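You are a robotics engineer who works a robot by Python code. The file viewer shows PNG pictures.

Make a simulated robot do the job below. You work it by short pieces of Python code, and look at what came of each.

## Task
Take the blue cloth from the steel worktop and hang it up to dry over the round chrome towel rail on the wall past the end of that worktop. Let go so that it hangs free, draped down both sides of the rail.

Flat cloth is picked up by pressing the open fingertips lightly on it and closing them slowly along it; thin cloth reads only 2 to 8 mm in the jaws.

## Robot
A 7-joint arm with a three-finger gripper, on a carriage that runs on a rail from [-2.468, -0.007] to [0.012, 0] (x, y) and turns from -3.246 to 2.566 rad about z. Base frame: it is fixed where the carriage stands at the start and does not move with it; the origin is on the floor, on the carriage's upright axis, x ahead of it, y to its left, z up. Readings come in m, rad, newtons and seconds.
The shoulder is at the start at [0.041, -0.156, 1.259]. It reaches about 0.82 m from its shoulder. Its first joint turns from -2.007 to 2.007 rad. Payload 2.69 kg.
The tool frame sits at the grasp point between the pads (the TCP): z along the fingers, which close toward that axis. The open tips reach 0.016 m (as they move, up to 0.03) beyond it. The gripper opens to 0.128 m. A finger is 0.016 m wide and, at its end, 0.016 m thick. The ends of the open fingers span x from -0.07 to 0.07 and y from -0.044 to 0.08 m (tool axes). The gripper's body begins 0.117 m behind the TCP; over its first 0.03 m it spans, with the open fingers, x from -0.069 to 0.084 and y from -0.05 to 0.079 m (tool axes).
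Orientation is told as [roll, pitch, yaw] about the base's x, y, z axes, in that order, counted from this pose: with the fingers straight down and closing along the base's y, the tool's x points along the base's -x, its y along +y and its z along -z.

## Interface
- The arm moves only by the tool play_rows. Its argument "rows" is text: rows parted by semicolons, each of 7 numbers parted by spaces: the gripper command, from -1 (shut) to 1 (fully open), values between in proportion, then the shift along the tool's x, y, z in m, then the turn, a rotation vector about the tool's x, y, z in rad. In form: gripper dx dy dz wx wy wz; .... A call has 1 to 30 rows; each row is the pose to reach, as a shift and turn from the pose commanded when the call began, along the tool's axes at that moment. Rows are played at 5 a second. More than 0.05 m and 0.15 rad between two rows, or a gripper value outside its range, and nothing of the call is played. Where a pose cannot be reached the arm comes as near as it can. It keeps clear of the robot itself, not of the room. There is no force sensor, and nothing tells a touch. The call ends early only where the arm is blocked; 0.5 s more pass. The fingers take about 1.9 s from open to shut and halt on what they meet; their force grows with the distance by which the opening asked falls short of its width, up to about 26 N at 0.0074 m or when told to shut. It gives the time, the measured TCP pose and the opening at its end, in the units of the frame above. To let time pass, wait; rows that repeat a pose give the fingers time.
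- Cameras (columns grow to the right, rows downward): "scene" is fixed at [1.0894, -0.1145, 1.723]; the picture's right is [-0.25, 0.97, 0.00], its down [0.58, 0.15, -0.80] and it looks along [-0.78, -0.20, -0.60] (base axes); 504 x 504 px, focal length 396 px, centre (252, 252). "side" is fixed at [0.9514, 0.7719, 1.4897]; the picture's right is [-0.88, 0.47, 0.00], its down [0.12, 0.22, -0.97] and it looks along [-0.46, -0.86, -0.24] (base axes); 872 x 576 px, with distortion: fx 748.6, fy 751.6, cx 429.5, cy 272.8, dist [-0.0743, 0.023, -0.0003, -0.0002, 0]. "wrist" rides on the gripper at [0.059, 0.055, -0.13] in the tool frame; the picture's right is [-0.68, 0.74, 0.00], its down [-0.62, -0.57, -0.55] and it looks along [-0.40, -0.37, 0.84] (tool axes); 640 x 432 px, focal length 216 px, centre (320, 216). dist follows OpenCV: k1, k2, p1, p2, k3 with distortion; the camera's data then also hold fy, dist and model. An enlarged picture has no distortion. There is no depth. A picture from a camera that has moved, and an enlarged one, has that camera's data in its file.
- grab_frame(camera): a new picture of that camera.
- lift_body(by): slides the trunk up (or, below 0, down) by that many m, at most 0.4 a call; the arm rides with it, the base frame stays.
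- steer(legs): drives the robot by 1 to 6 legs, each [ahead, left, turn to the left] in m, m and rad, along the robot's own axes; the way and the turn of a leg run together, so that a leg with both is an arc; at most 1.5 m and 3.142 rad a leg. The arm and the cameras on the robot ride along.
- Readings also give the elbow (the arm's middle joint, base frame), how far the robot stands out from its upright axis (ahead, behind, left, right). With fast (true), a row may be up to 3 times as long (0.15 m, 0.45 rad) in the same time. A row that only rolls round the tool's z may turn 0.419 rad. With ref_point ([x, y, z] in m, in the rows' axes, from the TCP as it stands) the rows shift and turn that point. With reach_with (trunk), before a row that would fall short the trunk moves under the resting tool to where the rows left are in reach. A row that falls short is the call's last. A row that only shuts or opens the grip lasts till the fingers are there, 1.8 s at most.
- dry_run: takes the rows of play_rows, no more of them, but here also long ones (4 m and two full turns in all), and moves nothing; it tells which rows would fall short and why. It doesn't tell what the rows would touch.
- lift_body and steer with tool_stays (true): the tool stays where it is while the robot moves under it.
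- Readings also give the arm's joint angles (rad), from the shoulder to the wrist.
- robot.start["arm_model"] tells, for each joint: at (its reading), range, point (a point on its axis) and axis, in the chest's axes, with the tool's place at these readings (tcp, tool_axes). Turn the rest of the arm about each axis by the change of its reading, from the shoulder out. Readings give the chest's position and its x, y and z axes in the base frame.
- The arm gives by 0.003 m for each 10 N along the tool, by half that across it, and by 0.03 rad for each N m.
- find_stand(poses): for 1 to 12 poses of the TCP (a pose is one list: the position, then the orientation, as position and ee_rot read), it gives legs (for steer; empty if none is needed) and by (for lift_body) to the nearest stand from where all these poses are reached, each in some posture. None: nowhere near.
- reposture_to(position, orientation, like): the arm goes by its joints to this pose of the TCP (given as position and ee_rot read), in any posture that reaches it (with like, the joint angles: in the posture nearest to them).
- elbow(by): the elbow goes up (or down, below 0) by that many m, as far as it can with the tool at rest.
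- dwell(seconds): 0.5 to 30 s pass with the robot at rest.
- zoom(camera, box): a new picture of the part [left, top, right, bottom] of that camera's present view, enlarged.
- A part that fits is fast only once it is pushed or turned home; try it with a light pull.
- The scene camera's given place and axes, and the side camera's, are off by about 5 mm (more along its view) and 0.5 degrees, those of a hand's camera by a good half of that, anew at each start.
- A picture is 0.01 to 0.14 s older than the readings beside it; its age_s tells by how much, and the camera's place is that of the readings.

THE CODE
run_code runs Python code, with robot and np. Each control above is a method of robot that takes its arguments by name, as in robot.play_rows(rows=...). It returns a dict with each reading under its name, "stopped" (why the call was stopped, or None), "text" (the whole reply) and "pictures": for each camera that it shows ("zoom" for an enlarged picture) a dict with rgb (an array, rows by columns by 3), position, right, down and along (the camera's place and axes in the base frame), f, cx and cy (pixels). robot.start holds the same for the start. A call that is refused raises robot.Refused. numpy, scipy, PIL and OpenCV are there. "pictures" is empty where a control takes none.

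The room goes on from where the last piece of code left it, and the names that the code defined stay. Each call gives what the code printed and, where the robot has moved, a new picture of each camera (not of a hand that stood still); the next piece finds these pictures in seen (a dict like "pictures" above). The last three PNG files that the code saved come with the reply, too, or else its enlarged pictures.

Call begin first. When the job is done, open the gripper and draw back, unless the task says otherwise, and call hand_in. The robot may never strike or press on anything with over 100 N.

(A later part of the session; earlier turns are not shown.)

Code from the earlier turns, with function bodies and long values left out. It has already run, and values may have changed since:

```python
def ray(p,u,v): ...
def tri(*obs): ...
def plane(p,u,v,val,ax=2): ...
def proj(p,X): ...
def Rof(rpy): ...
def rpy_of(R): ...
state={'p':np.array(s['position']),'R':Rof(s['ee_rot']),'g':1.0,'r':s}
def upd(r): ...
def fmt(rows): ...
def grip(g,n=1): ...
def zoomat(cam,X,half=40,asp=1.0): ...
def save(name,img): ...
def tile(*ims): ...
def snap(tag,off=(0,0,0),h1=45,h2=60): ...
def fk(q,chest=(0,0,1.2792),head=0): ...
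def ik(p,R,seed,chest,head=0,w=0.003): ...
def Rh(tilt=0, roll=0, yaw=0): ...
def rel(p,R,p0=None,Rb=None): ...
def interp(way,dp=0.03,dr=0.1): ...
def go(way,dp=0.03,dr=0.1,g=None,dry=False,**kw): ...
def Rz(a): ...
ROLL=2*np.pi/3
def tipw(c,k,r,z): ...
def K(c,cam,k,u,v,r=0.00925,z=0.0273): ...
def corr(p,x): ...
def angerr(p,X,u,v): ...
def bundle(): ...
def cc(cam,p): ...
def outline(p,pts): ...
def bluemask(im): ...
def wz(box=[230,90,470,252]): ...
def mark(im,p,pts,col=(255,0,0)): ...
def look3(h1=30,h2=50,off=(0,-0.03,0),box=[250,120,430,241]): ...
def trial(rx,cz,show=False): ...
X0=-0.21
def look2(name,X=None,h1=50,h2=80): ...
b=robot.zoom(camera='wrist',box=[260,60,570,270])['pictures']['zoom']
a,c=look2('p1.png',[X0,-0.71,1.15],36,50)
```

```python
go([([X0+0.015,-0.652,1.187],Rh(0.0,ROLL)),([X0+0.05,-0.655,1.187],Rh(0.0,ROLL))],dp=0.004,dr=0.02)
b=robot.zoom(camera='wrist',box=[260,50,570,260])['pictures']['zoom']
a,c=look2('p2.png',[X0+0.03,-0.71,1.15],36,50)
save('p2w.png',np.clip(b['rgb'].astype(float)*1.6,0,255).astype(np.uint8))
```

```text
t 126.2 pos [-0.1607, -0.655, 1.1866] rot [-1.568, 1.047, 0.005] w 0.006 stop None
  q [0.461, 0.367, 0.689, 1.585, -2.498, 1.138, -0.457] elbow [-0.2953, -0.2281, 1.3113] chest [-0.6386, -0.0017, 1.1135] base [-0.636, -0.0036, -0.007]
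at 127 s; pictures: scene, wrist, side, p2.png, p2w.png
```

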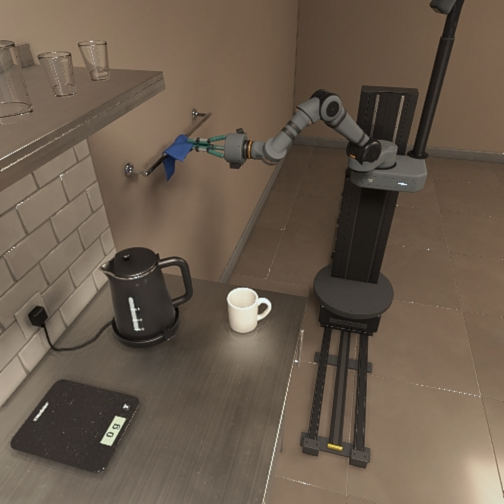

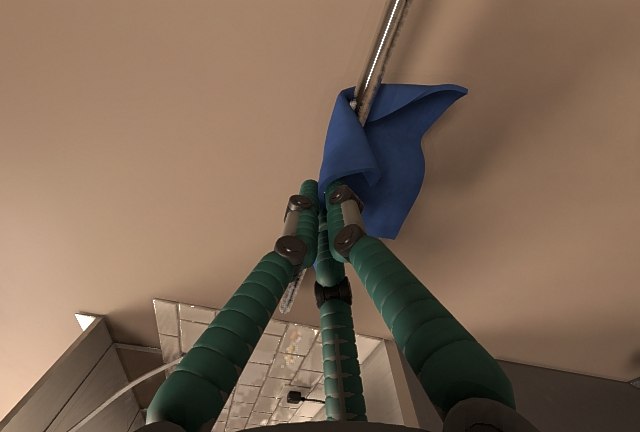

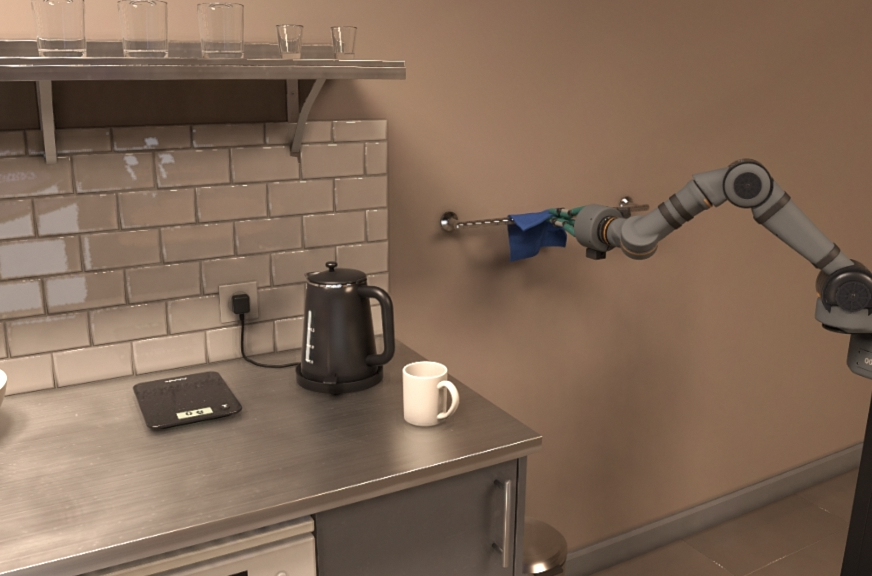

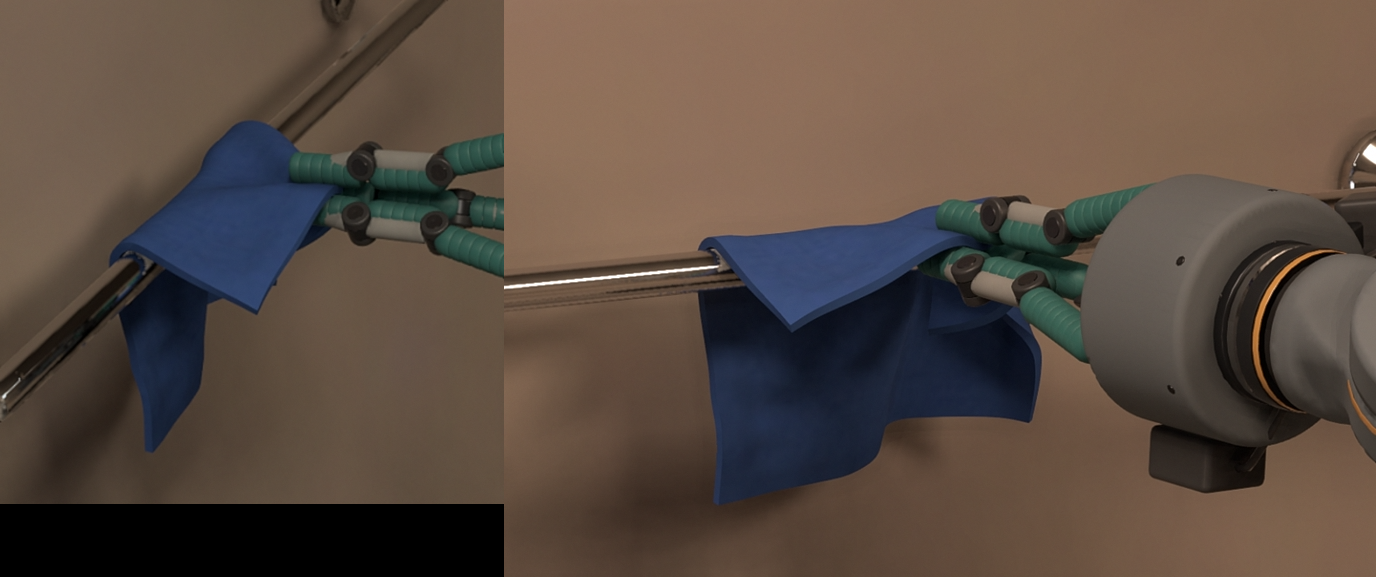

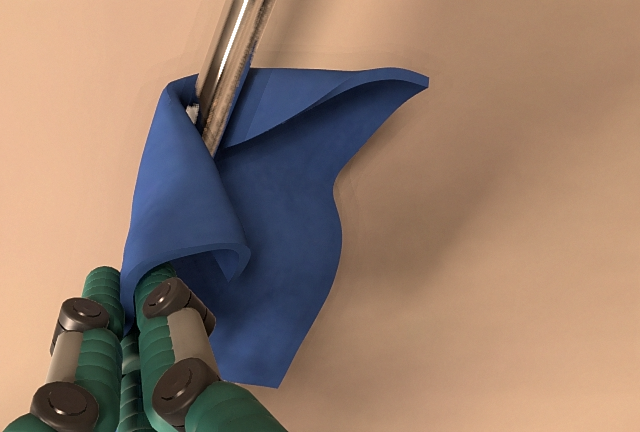

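```python
X1=-0.18
go([([X1,-0.615,1.235],Rh(0.0,ROLL)),([X1,-0.595,1.255],Rh(0.0,ROLL))],dp=0.005,dr=0.02)
b=robot.zoom(camera='wrist',box=[260,80,540,270])['pictures']['zoom']
a,c=look2('p3.png',[X1,-0.69,1.19],36,50)
save('p3w.png',np.clip(b['rgb'].astype(float)*1.6,0,255).astype(np.uint8))
```

```text
t 131.0 pos [-0.1801, -0.5936, 1.255] rot [-1.564, 1.047, 0.009] w 0.006 stop None
  q [0.38, 0.405, 0.412, 1.773, -2.398, 1.112, -0.562] elbow [-0.3265, -0.1664, 1.3618] chest [-0.6385, -0.0017, 1.1135] base [-0.636, -0.0036, -0.007]
at 131 s; pictures: scene, wrist, side, p3.png, p3w.png
```

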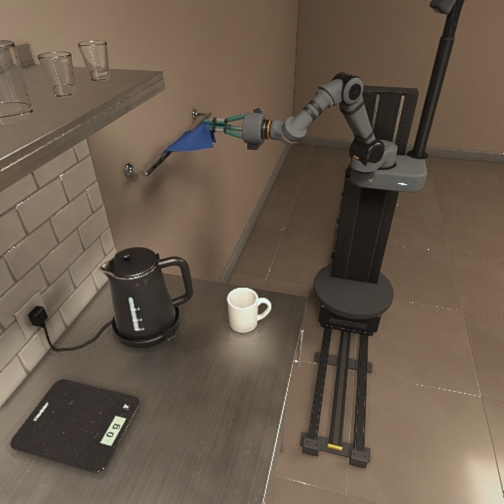

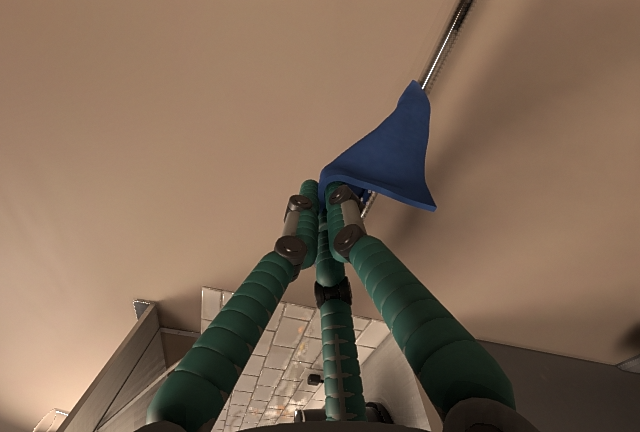

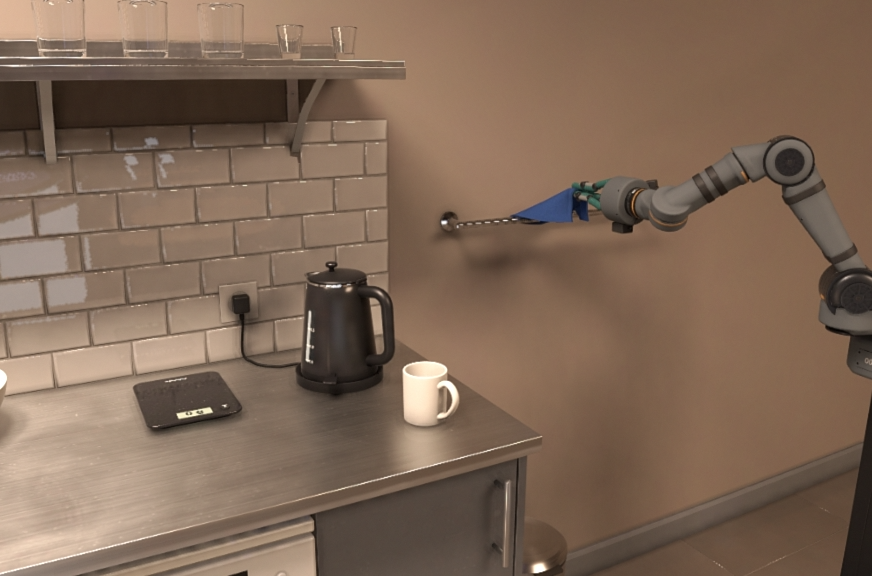

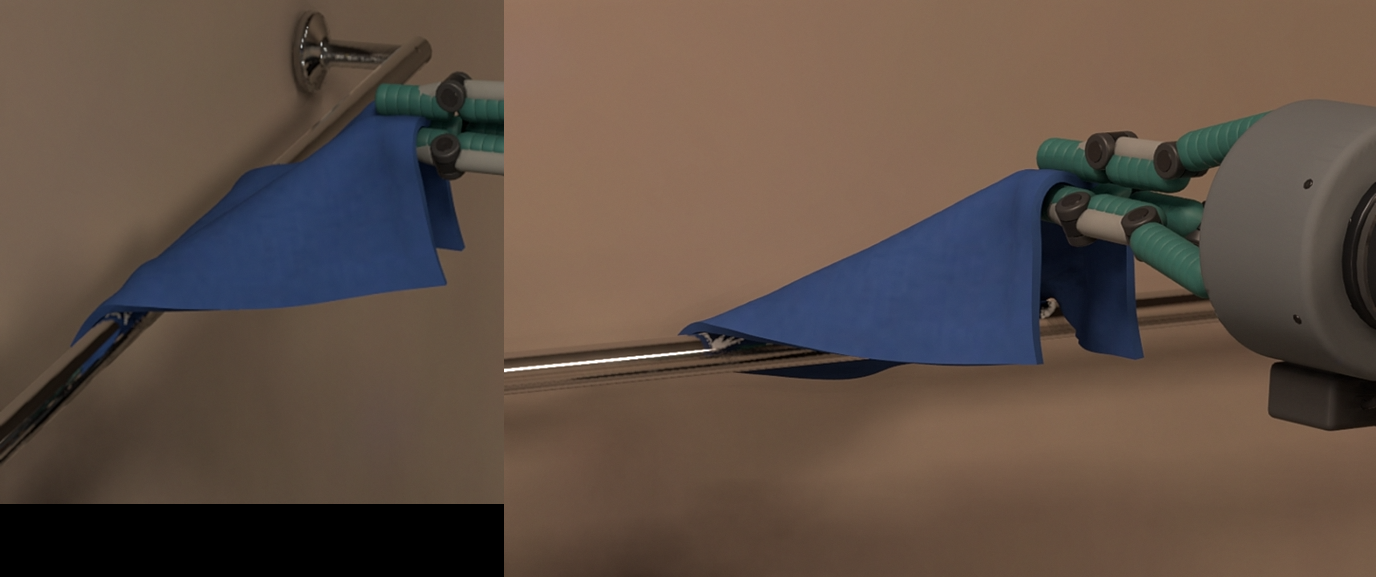

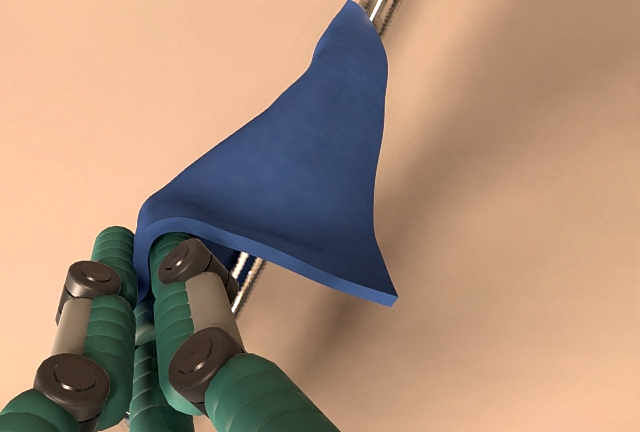

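```python
go([([X1,-0.628,1.238],Rh(0.0,ROLL))],dp=0.004,dr=0.02)
b=robot.zoom(camera='wrist',box=[260,60,540,250])['pictures']['zoom']
a,c=look2('p4.png',[X1,-0.70,1.18],36,50)
save('p4w.png',np.clip(b['rgb'].astype(float)*1.6,0,255).astype(np.uint8))
```

```text
t 133.8 pos [-0.1805, -0.6285, 1.2383] rot [-1.567, 1.047, 0.005] w 0.006 stop None
  q [0.436, 0.393, 0.506, 1.688, -2.433, 1.082, -0.52] elbow [-0.3236, -0.1937, 1.3484] chest [-0.6386, -0.0019, 1.1135] base [-0.636, -0.0036, -0.007]
at 134 s; pictures: scene, wrist, side, p4.png, p4w.png
```

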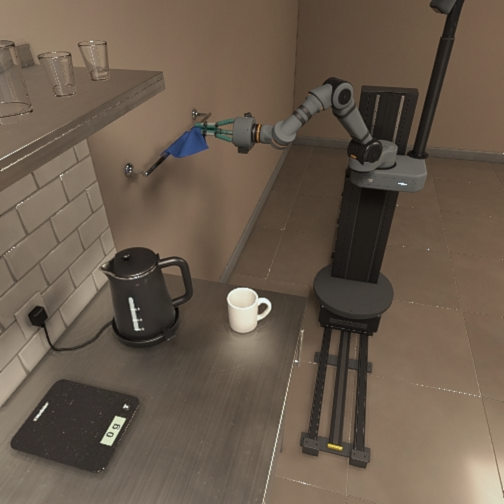

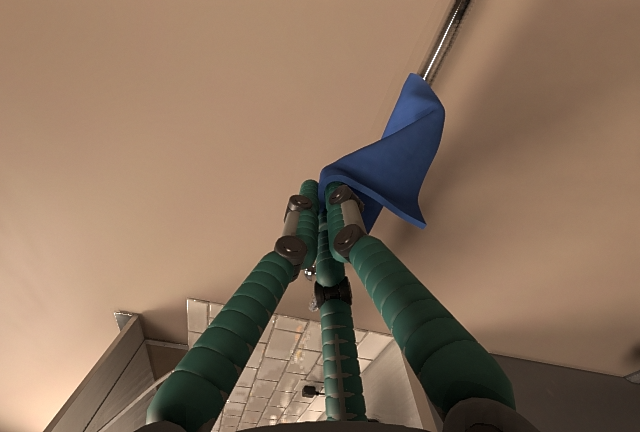

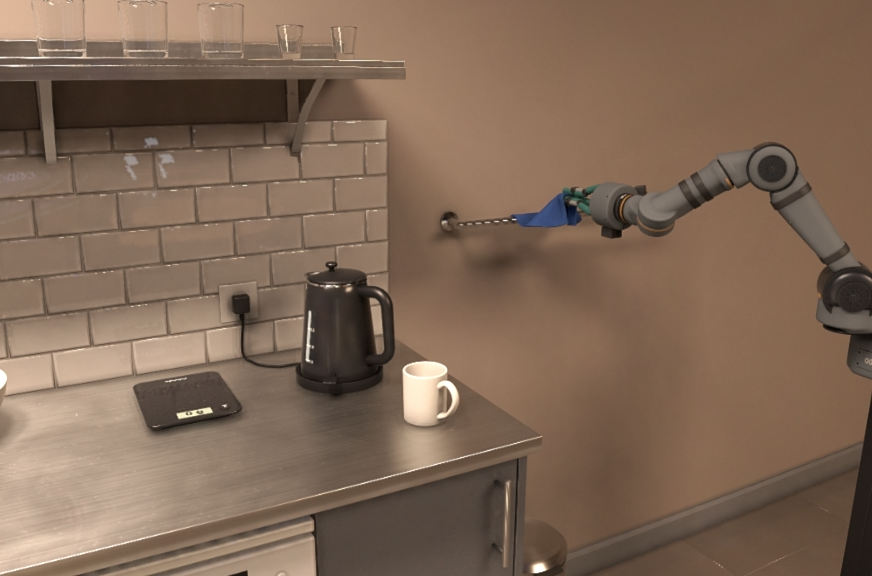

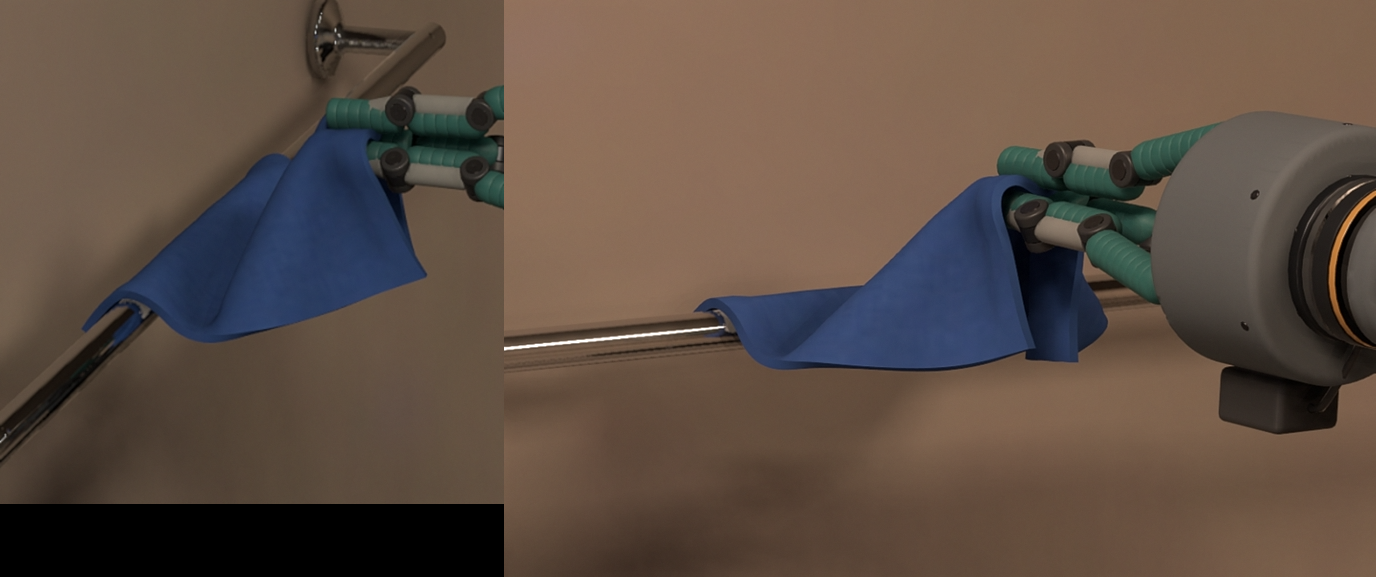

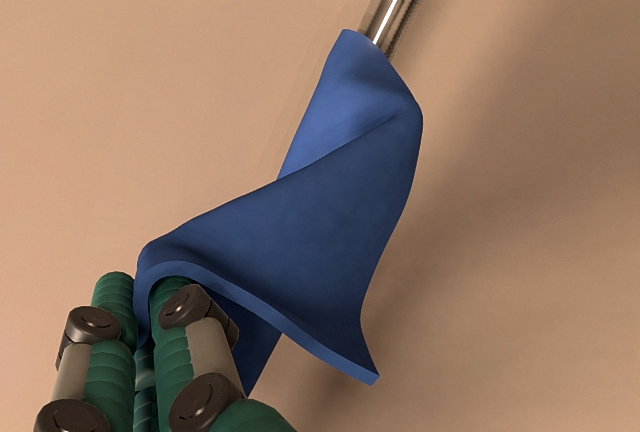

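```python
def arc(r,deg,x=X1,tilt=0.0):
    t=np.radians(deg);R=Rh(tilt,ROLL);tip=np.array([x,-0.732+r*np.cos(t),1.178+r*np.sin(t)])
    return (tip-R[:,2]*0.0275,R)
go([arc(0.122,45),arc(0.124,58),arc(0.122,72)],dp=0.004,dr=0.02)
def lookall(n,box=[280,70,590,280],X=None):
    b=robot.zoom(camera='wrist',box=box)['pictures']['zoom']
    a,c=look2(n+'.png',[X1,-0.71,1.19] if X is None else X,38,52)
    save(n+'w.png',np.clip(b['rgb'].astype(float)*1.6,0,255).astype(np.uint8));return a,c,cc('wrist',b)
a,c,b=lookall('p5')
```

```text
t 139.1 pos [-0.1774, -0.6676, 1.295] rot [-1.579, 1.053, -0.009] w 0.006 stop None
  q [0.506, 0.354, 0.531, 1.401, -2.208, 0.911, -0.764] elbow [-0.3272, -0.2067, 1.3428] chest [-0.6385, -0.0017, 1.1135] base [-0.636, -0.0036, -0.007]
at 139 s; pictures: scene, wrist, side, p5.png, p5w.png
```

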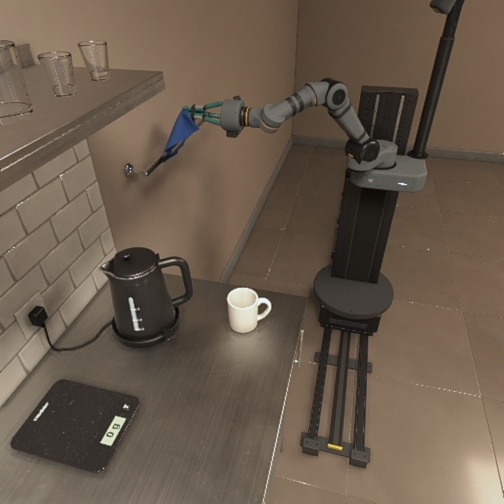

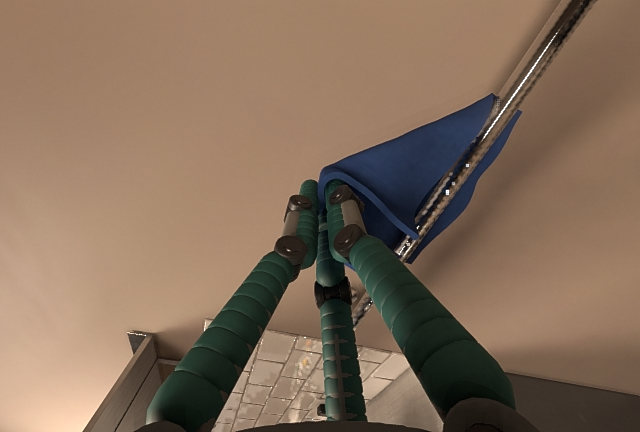

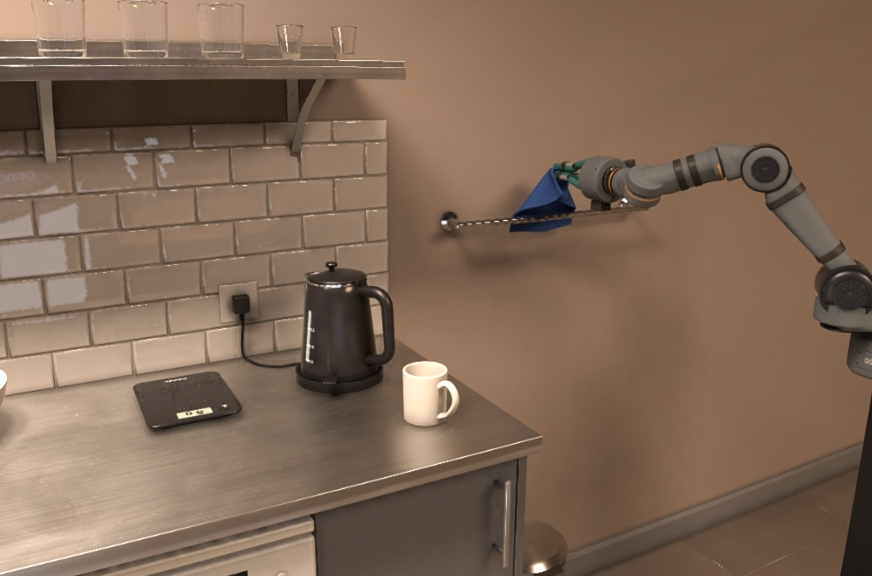

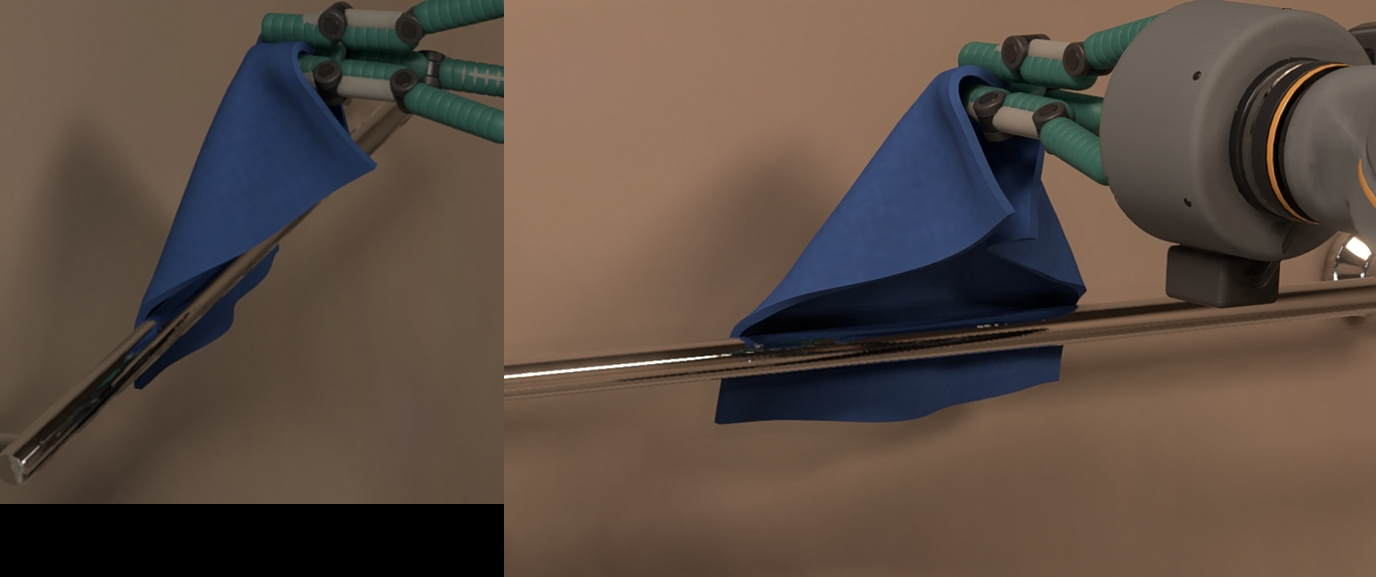

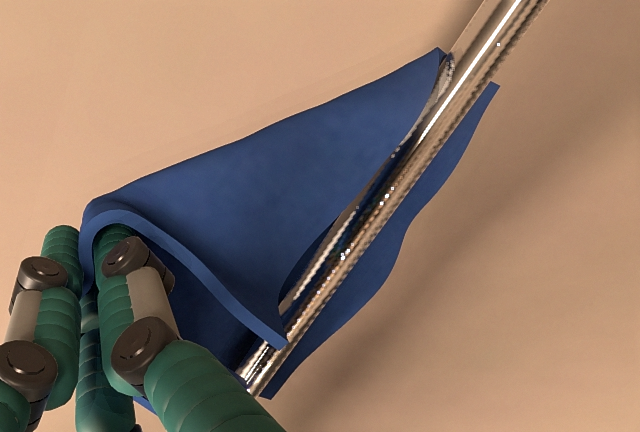

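```python
go([arc(0.105,70),arc(0.085,64)],dp=0.004,dr=0.02)
a,c,b=lookall('p6',X=[X1,-0.71,1.17])
```

```text
t 141.6 pos [-0.1815, -0.6666, 1.2542] rot [-1.578, 1.041, -0.009] w 0.006 stop None
  q [0.496, 0.375, 0.567, 1.51, -2.36, 0.981, -0.588] elbow [-0.3233, -0.2177, 1.3344] chest [-0.6385, -0.0017, 1.1135] base [-0.636, -0.0036, -0.007]
at 142 s; pictures: scene, wrist, side, p6.png, p6w.png
```

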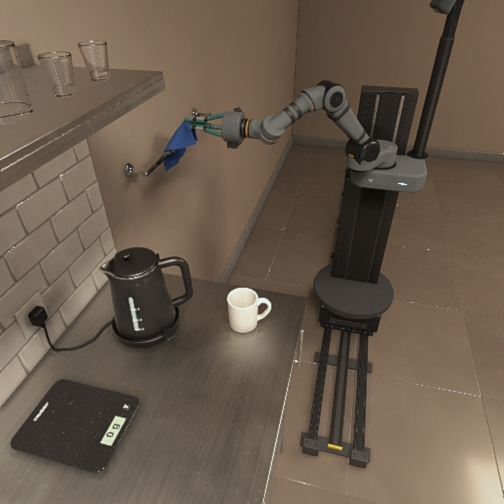

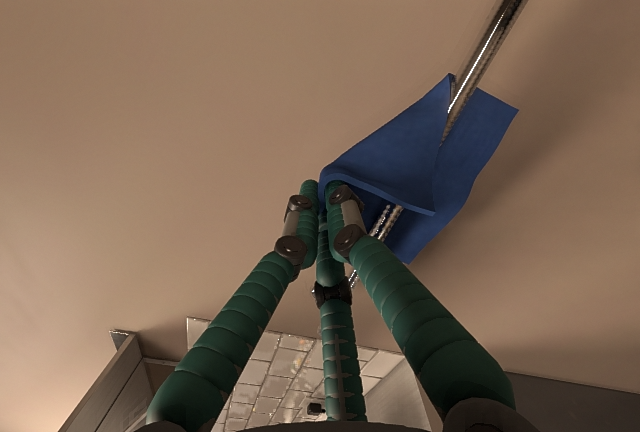

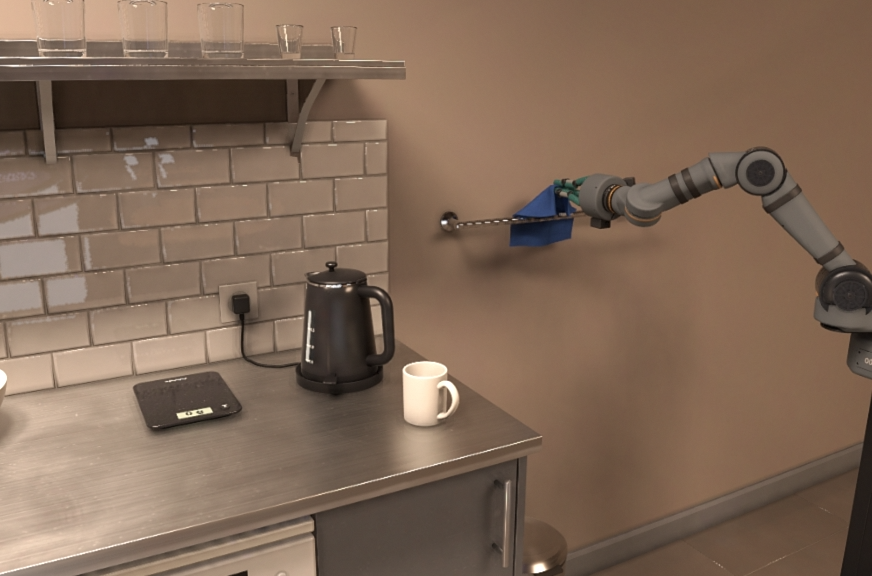

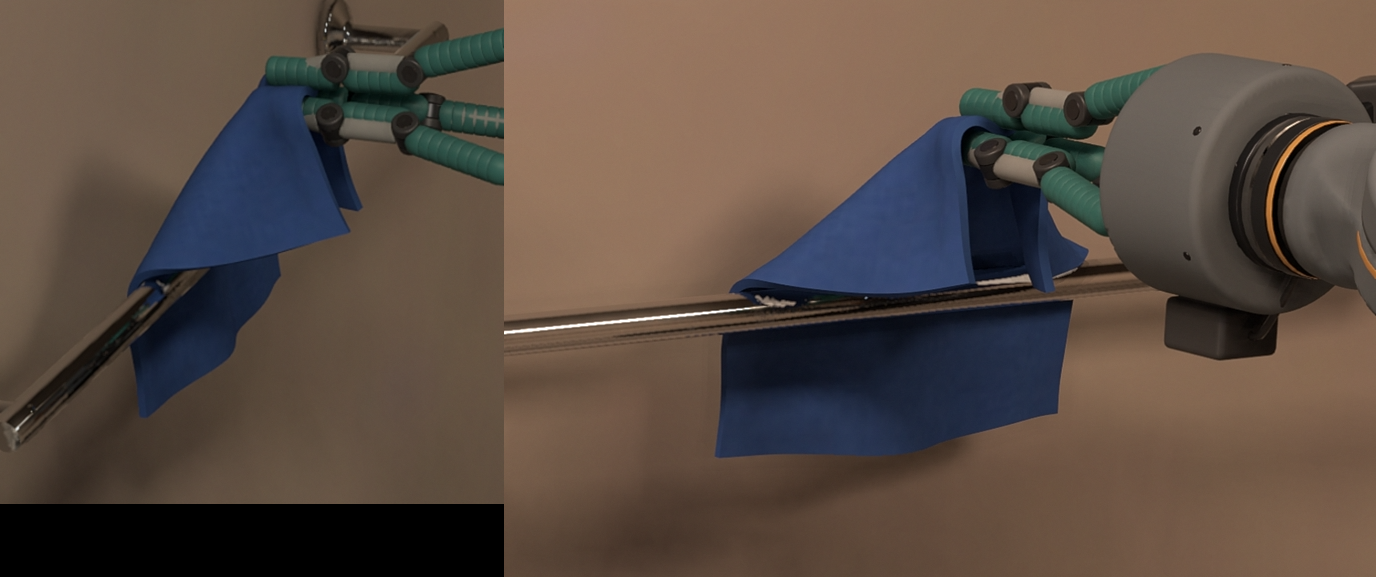

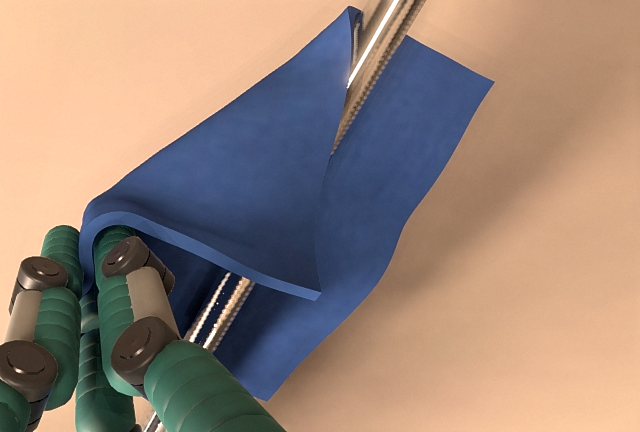

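```python
for n,o in {'bot+x':[(a,144,416),(c,718-504,456)],'bot-x':[(a,279,275),(c,1057-504,412)]}.items():
    X,e=tri(*o);print(n,X,e)
go([arc(0.062,58),arc(0.058,40),arc(0.064,12)],dp=0.004,dr=0.02)
a,c,b=lookall('p7',box=[260,40,570,250],X=[X1,-0.71,1.15])
```

```text
bot+x [-0.088 -0.748  1.105] [0.0005, 0.0005]
bot-x [-0.283 -0.75   1.106] [0.0003, 0.0003]
t 146.4 pos [-0.1801, -0.6418, 1.1908] rot [-1.564, 1.053, 0.006] w 0.006 stop None
  q [0.445, 0.401, 0.62, 1.705, -2.546, 1.161, -0.415] elbow [-0.3101, -0.2163, 1.3261] chest [-0.6386, -0.0016, 1.1135] base [-0.636, -0.0036, -0.007]
at 147 s; pictures: scene, wrist, side, p7.png, p7w.png
```

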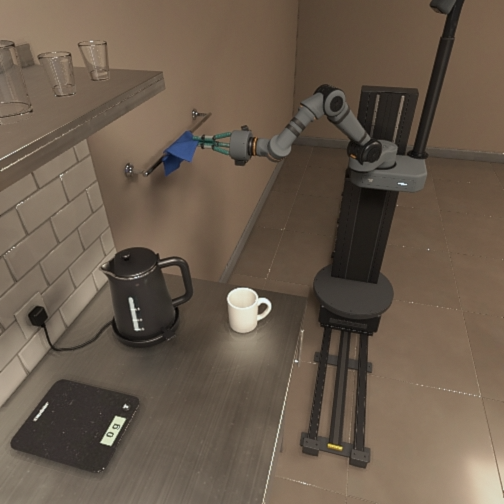

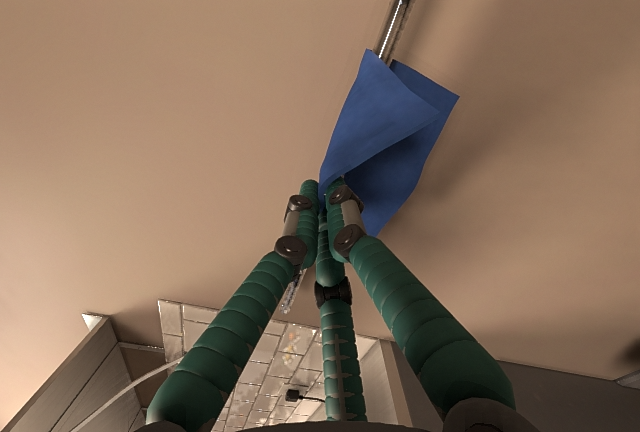

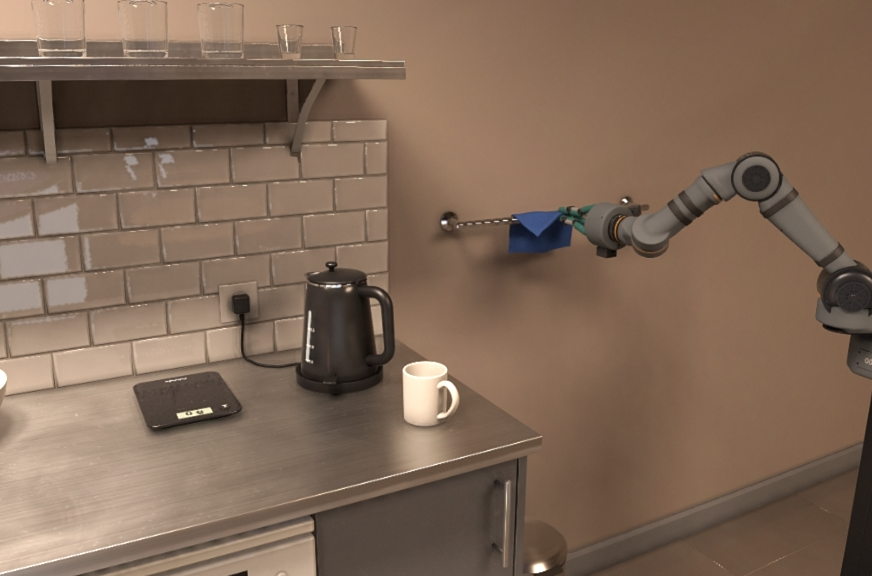

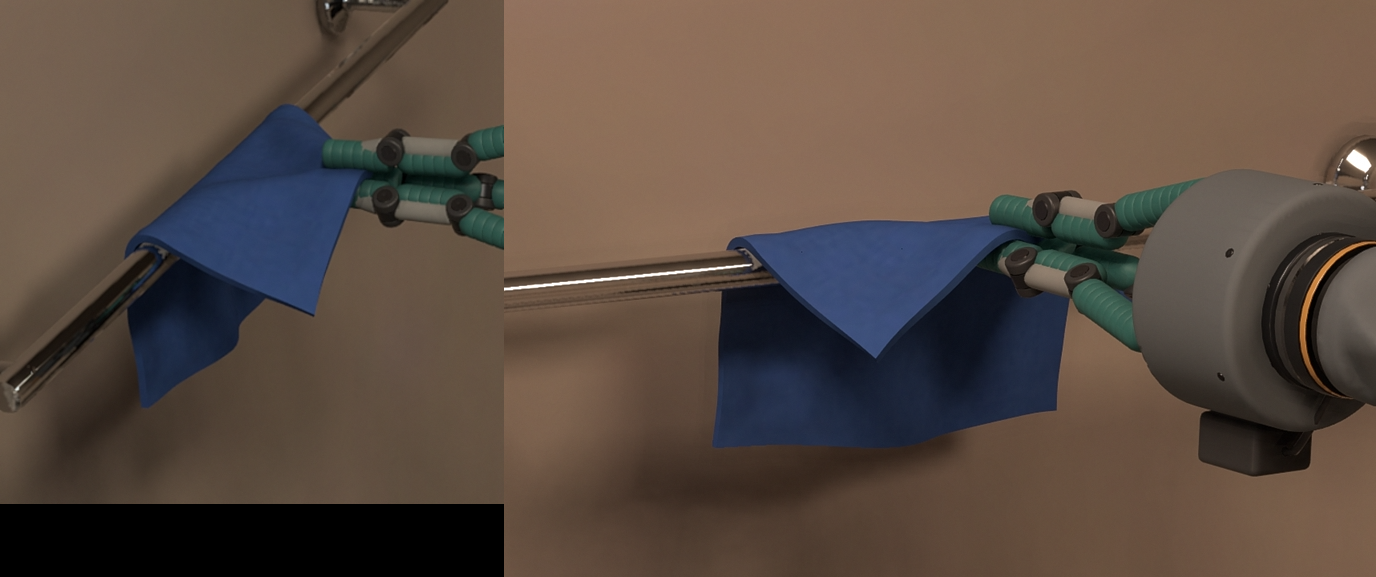

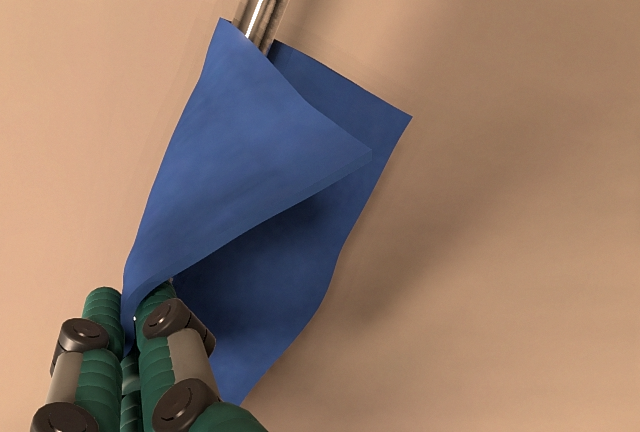

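```python
for n,o in {'bot+x':[(a,144,407),(c,715-504,446)],'bot-x':[(b,412,117),(c,1056-504,409)],'front+x':[(a,314,316),(c,876-504,357)]}.items():
    X,e=tri(*o);print(n,X,e)
upd(robot.lift_body(by=-0.09,tool_stays=True))
way=[arc(0.066,-10,tilt=-0.1),arc(0.066,-30,tilt=-0.2),arc(0.066,-45,tilt=-0.3)]
go(way+[(way[-1][0]+[0,0.08,-0.05],way[-1][1])],dry=True)
go(way,dp=0.004,dr=0.02)
a,c,b=lookall('p8',box=[200,20,510,230],X=[X1,-0.71,1.14])
```

```text
bot+x [-0.086 -0.749  1.089] [0.0002, 0.0002]
bot-x [-0.278 -0.744  1.088] [0.0004, 0.0004]
front+x [-0.101 -0.65   1.146] [0.0004, 0.0004]
t 148.5 pos [-0.1796, -0.6423, 1.1912] rot [-1.564, 1.053, 0.006] w 0.006 stop None
  q [0.452, 0.391, 0.483, 1.543, -2.285, 0.97, -0.679] elbow [-0.3288, -0.1958, 1.2655] chest [-0.6373, -0.0021, 1.0252] base [-0.636, -0.0036, -0.007]
every row is in reach
t 152.9 pos [-0.1786, -0.6581, 1.1227] rot [-2.122, 0.972, -0.474] w 0.006 stop None
  q [0.84, -0.098, 0.792, 1.677, -2.852, 1.676, -0.466] elbow [-0.3062, -0.2734, 1.2024] chest [-0.6374, -0.0005, 1.0232] base [-0.636, -0.0036, -0.007]
at 153 s; pictures: scene, wrist, side, p8.png, p8w.png
```

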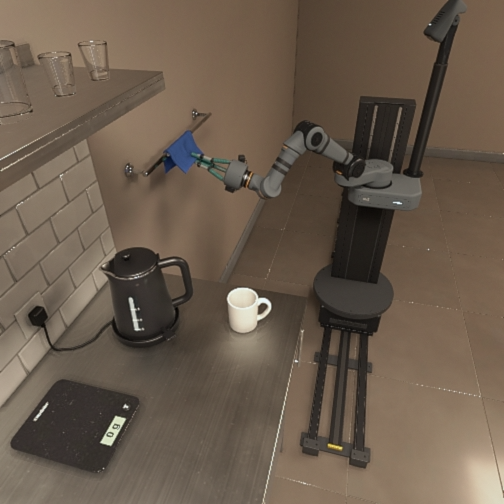

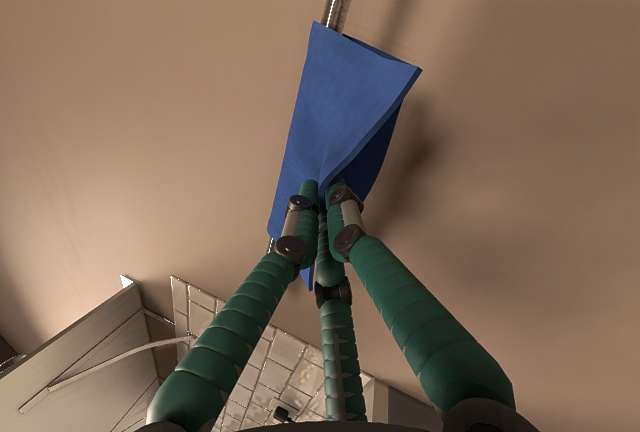

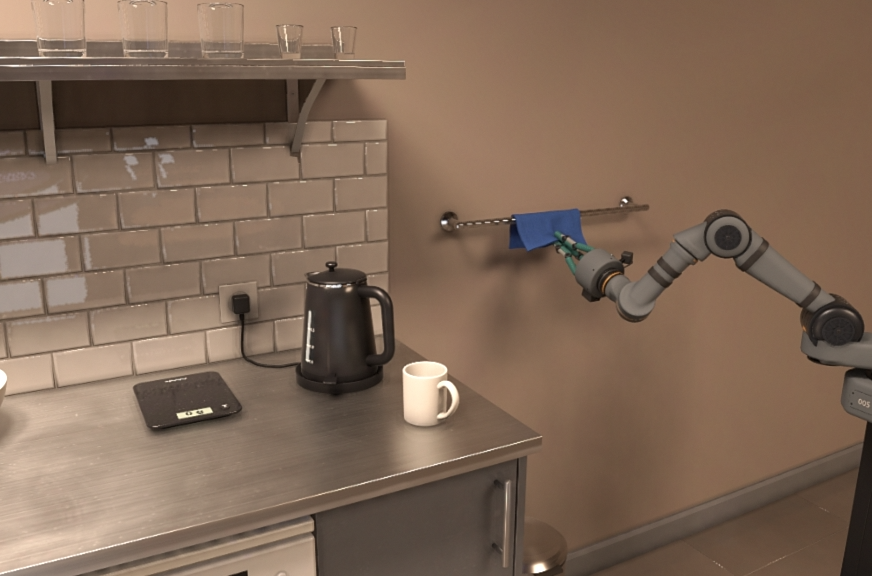

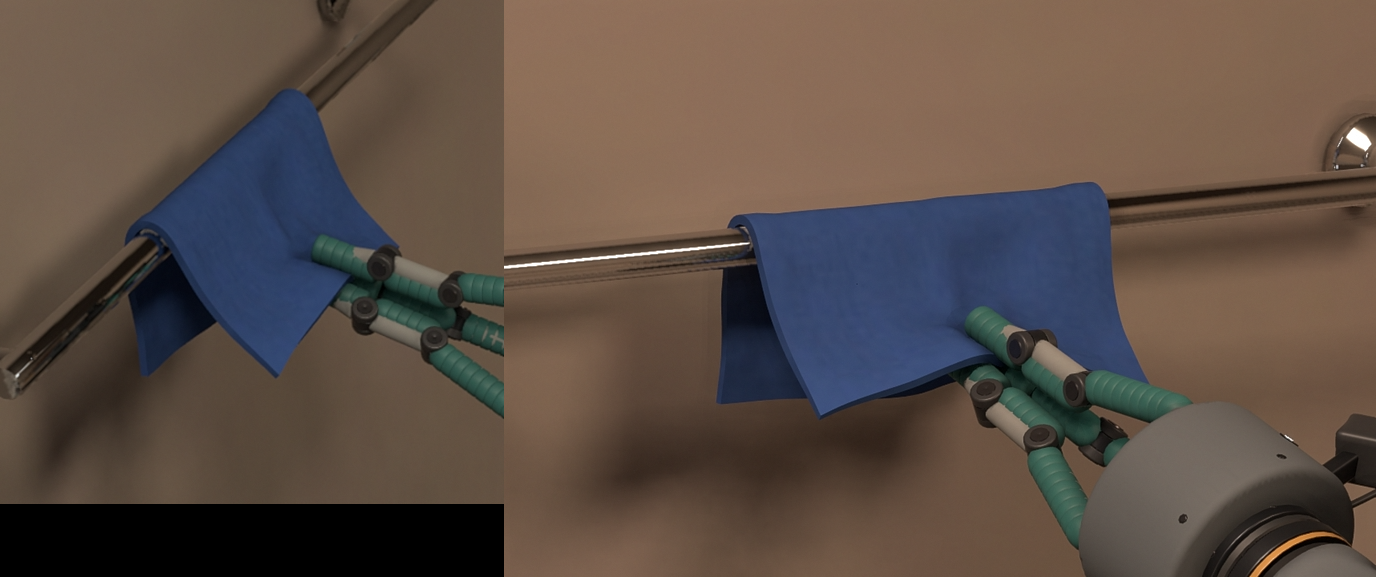

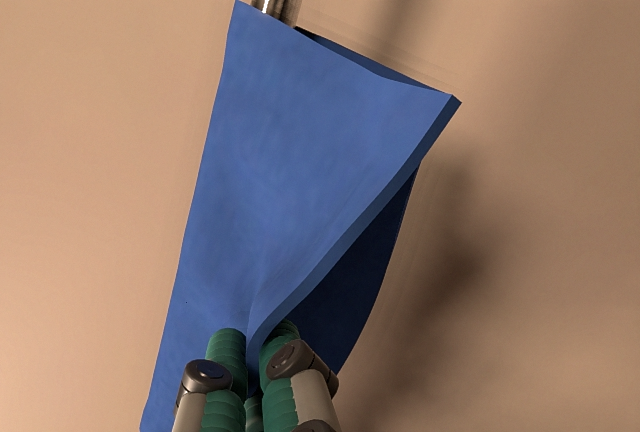

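```python
for n,o in {'bot+x':[(a,146,376),(c,719-504,403)],'front+x':[(a,277,377),(c,821-504,417)]}.items():
    X,e=tri(*o);print(n,X,e,'dist from rail axis',np.hypot(X[1]+0.732,X[2]-1.173))
```

```text
bot+x [-0.086 -0.746  1.099] [0.0004, 0.0004] dist from rail axis 0.07511617668651682
front+x [-0.087 -0.67   1.107] [0.0001, 0.0001] dist from rail axis 0.09062676205183544
at 153 s; pictures: none, as the robot has not moved
```

```python
go([arc(0.064,-15,tilt=-0.15),arc(0.06,10,tilt=0),arc(0.056,22,tilt=0)],dp=0.005,dr=0.025)
go([arc(0.058,0,tilt=-0.05),arc(0.057,-25,tilt=-0.2),arc(0.056,-47,tilt=-0.3)],dp=0.004,dr=0.02)
a,c,b=lookall('p9',box=[200,20,510,230],X=[X1,-0.71,1.14])
```

```text
t 157.2 pos [-0.1817, -0.6522, 1.1985] rot [-1.569, 1.049, 0.006] w 0.006 stop None
  q [0.794, -0.059, 0.463, 1.541, -2.224, 1.065, -0.777] elbow [-0.3522, -0.2205, 1.2652] chest [-0.6378, -0.0007, 1.0232] base [-0.636, -0.0036, -0.007]
t 162.3 pos [-0.1799, -0.6687, 1.1284] rot [-2.124, 0.972, -0.468] w 0.006 stop None
  q [0.84, -0.077, 0.792, 1.641, -2.848, 1.627, -0.459] elbow [-0.31, -0.2798, 1.2017] chest [-0.6377, -0.0007, 1.0232] base [-0.636, -0.0036, -0.007]
at 162 s; pictures: scene, wrist, side, p9.png, p9w.png
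```

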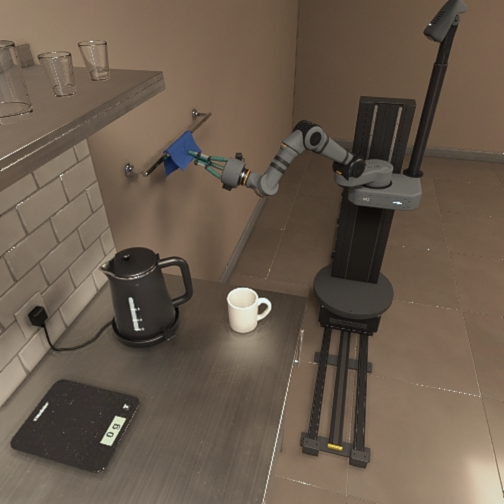

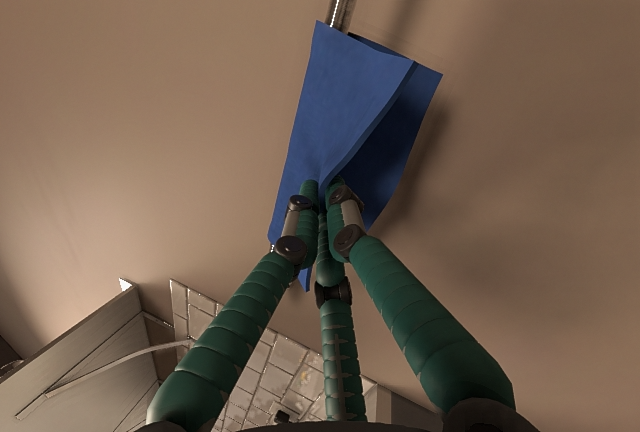

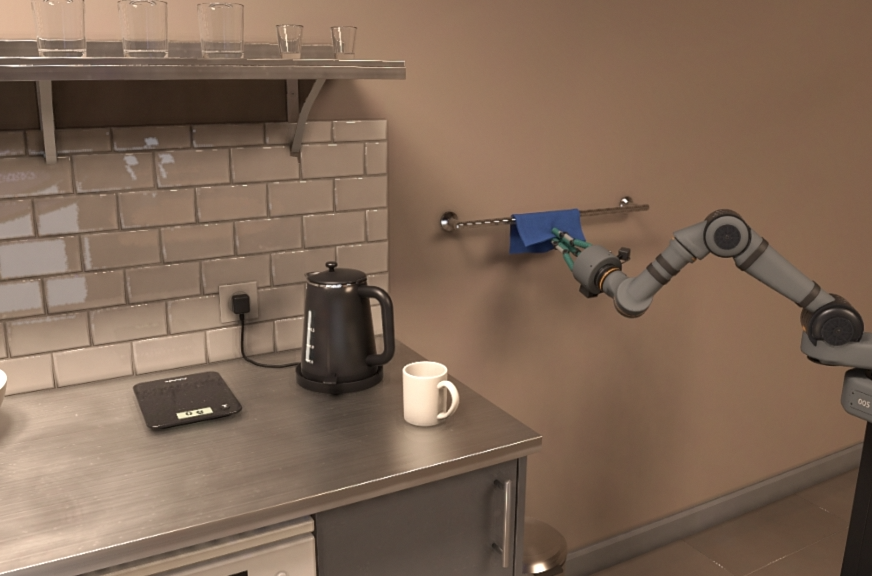

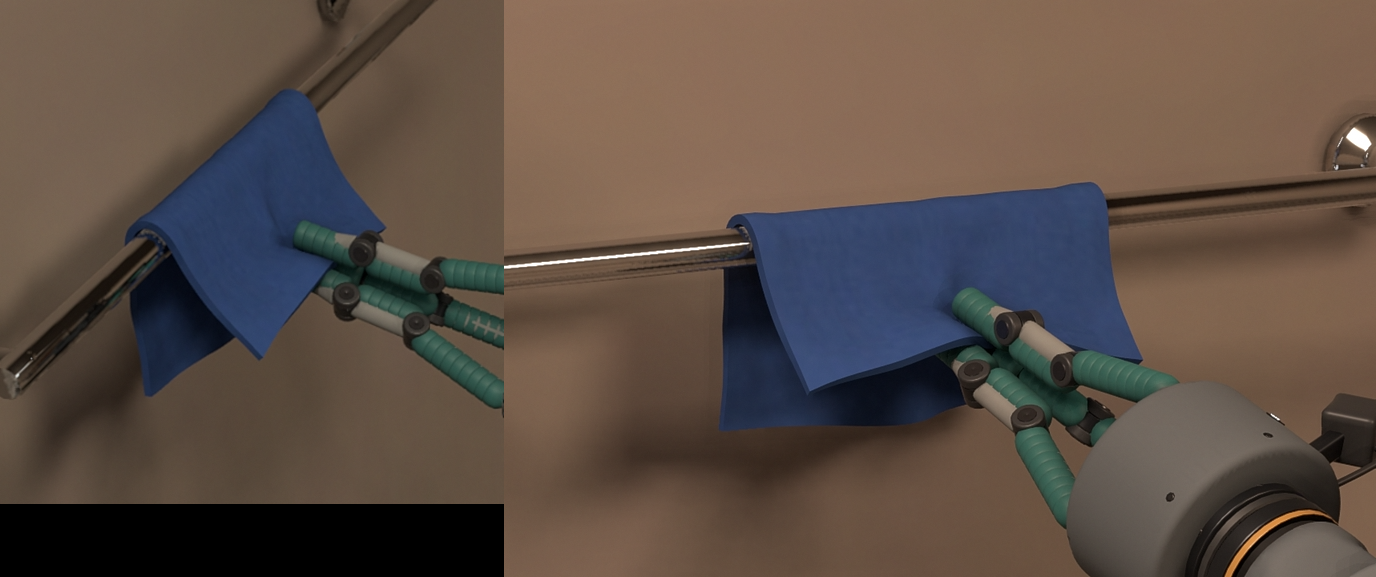

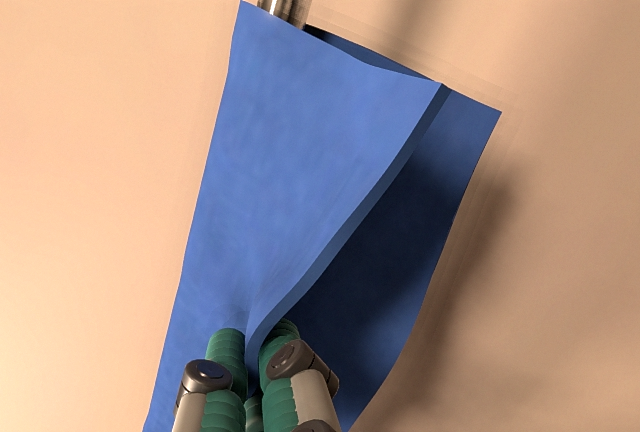

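```python
for n,o in {'bot+x':[(a,150,396),(c,722-504,430)],'front+x':[(a,261,359),(c,809-504,392)]}.items():
    X,e=tri(*o);print(n,X,e,'dist from rail axis',np.hypot(X[1]+0.732,X[2]-1.173))
upd(robot.play_rows(rows=fmt([[g,0,0,0,0,0,0] for g in (-0.85,-0.7,-0.55,-0.4)])));state['g']=-0.4
a,c,b=lookall('q1',box=[200,20,510,230],X=[X1,-0.71,1.14])
```

```text
bot+x [-0.088 -0.747  1.086] [0.0003, 0.0003] dist from rail axis 0.08815129040462197
front+x [-0.086 -0.677  1.117] [0.0, 0.0] dist from rail axis 0.07828211800915968
t 169.0 pos [-0.1786, -0.6695, 1.1304] rot [-2.124, 0.972, -0.468] w 0.039 stop None
  q [0.84, -0.077, 0.791, 1.641, -2.847, 1.623, -0.461] elbow [-0.3079, -0.2779, 1.2011] chest [-0.6377, -0.0007, 1.0232] base [-0.636, -0.0036, -0.007]
at 169 s; pictures: scene, wrist, side, q1.png, q1w.png
```

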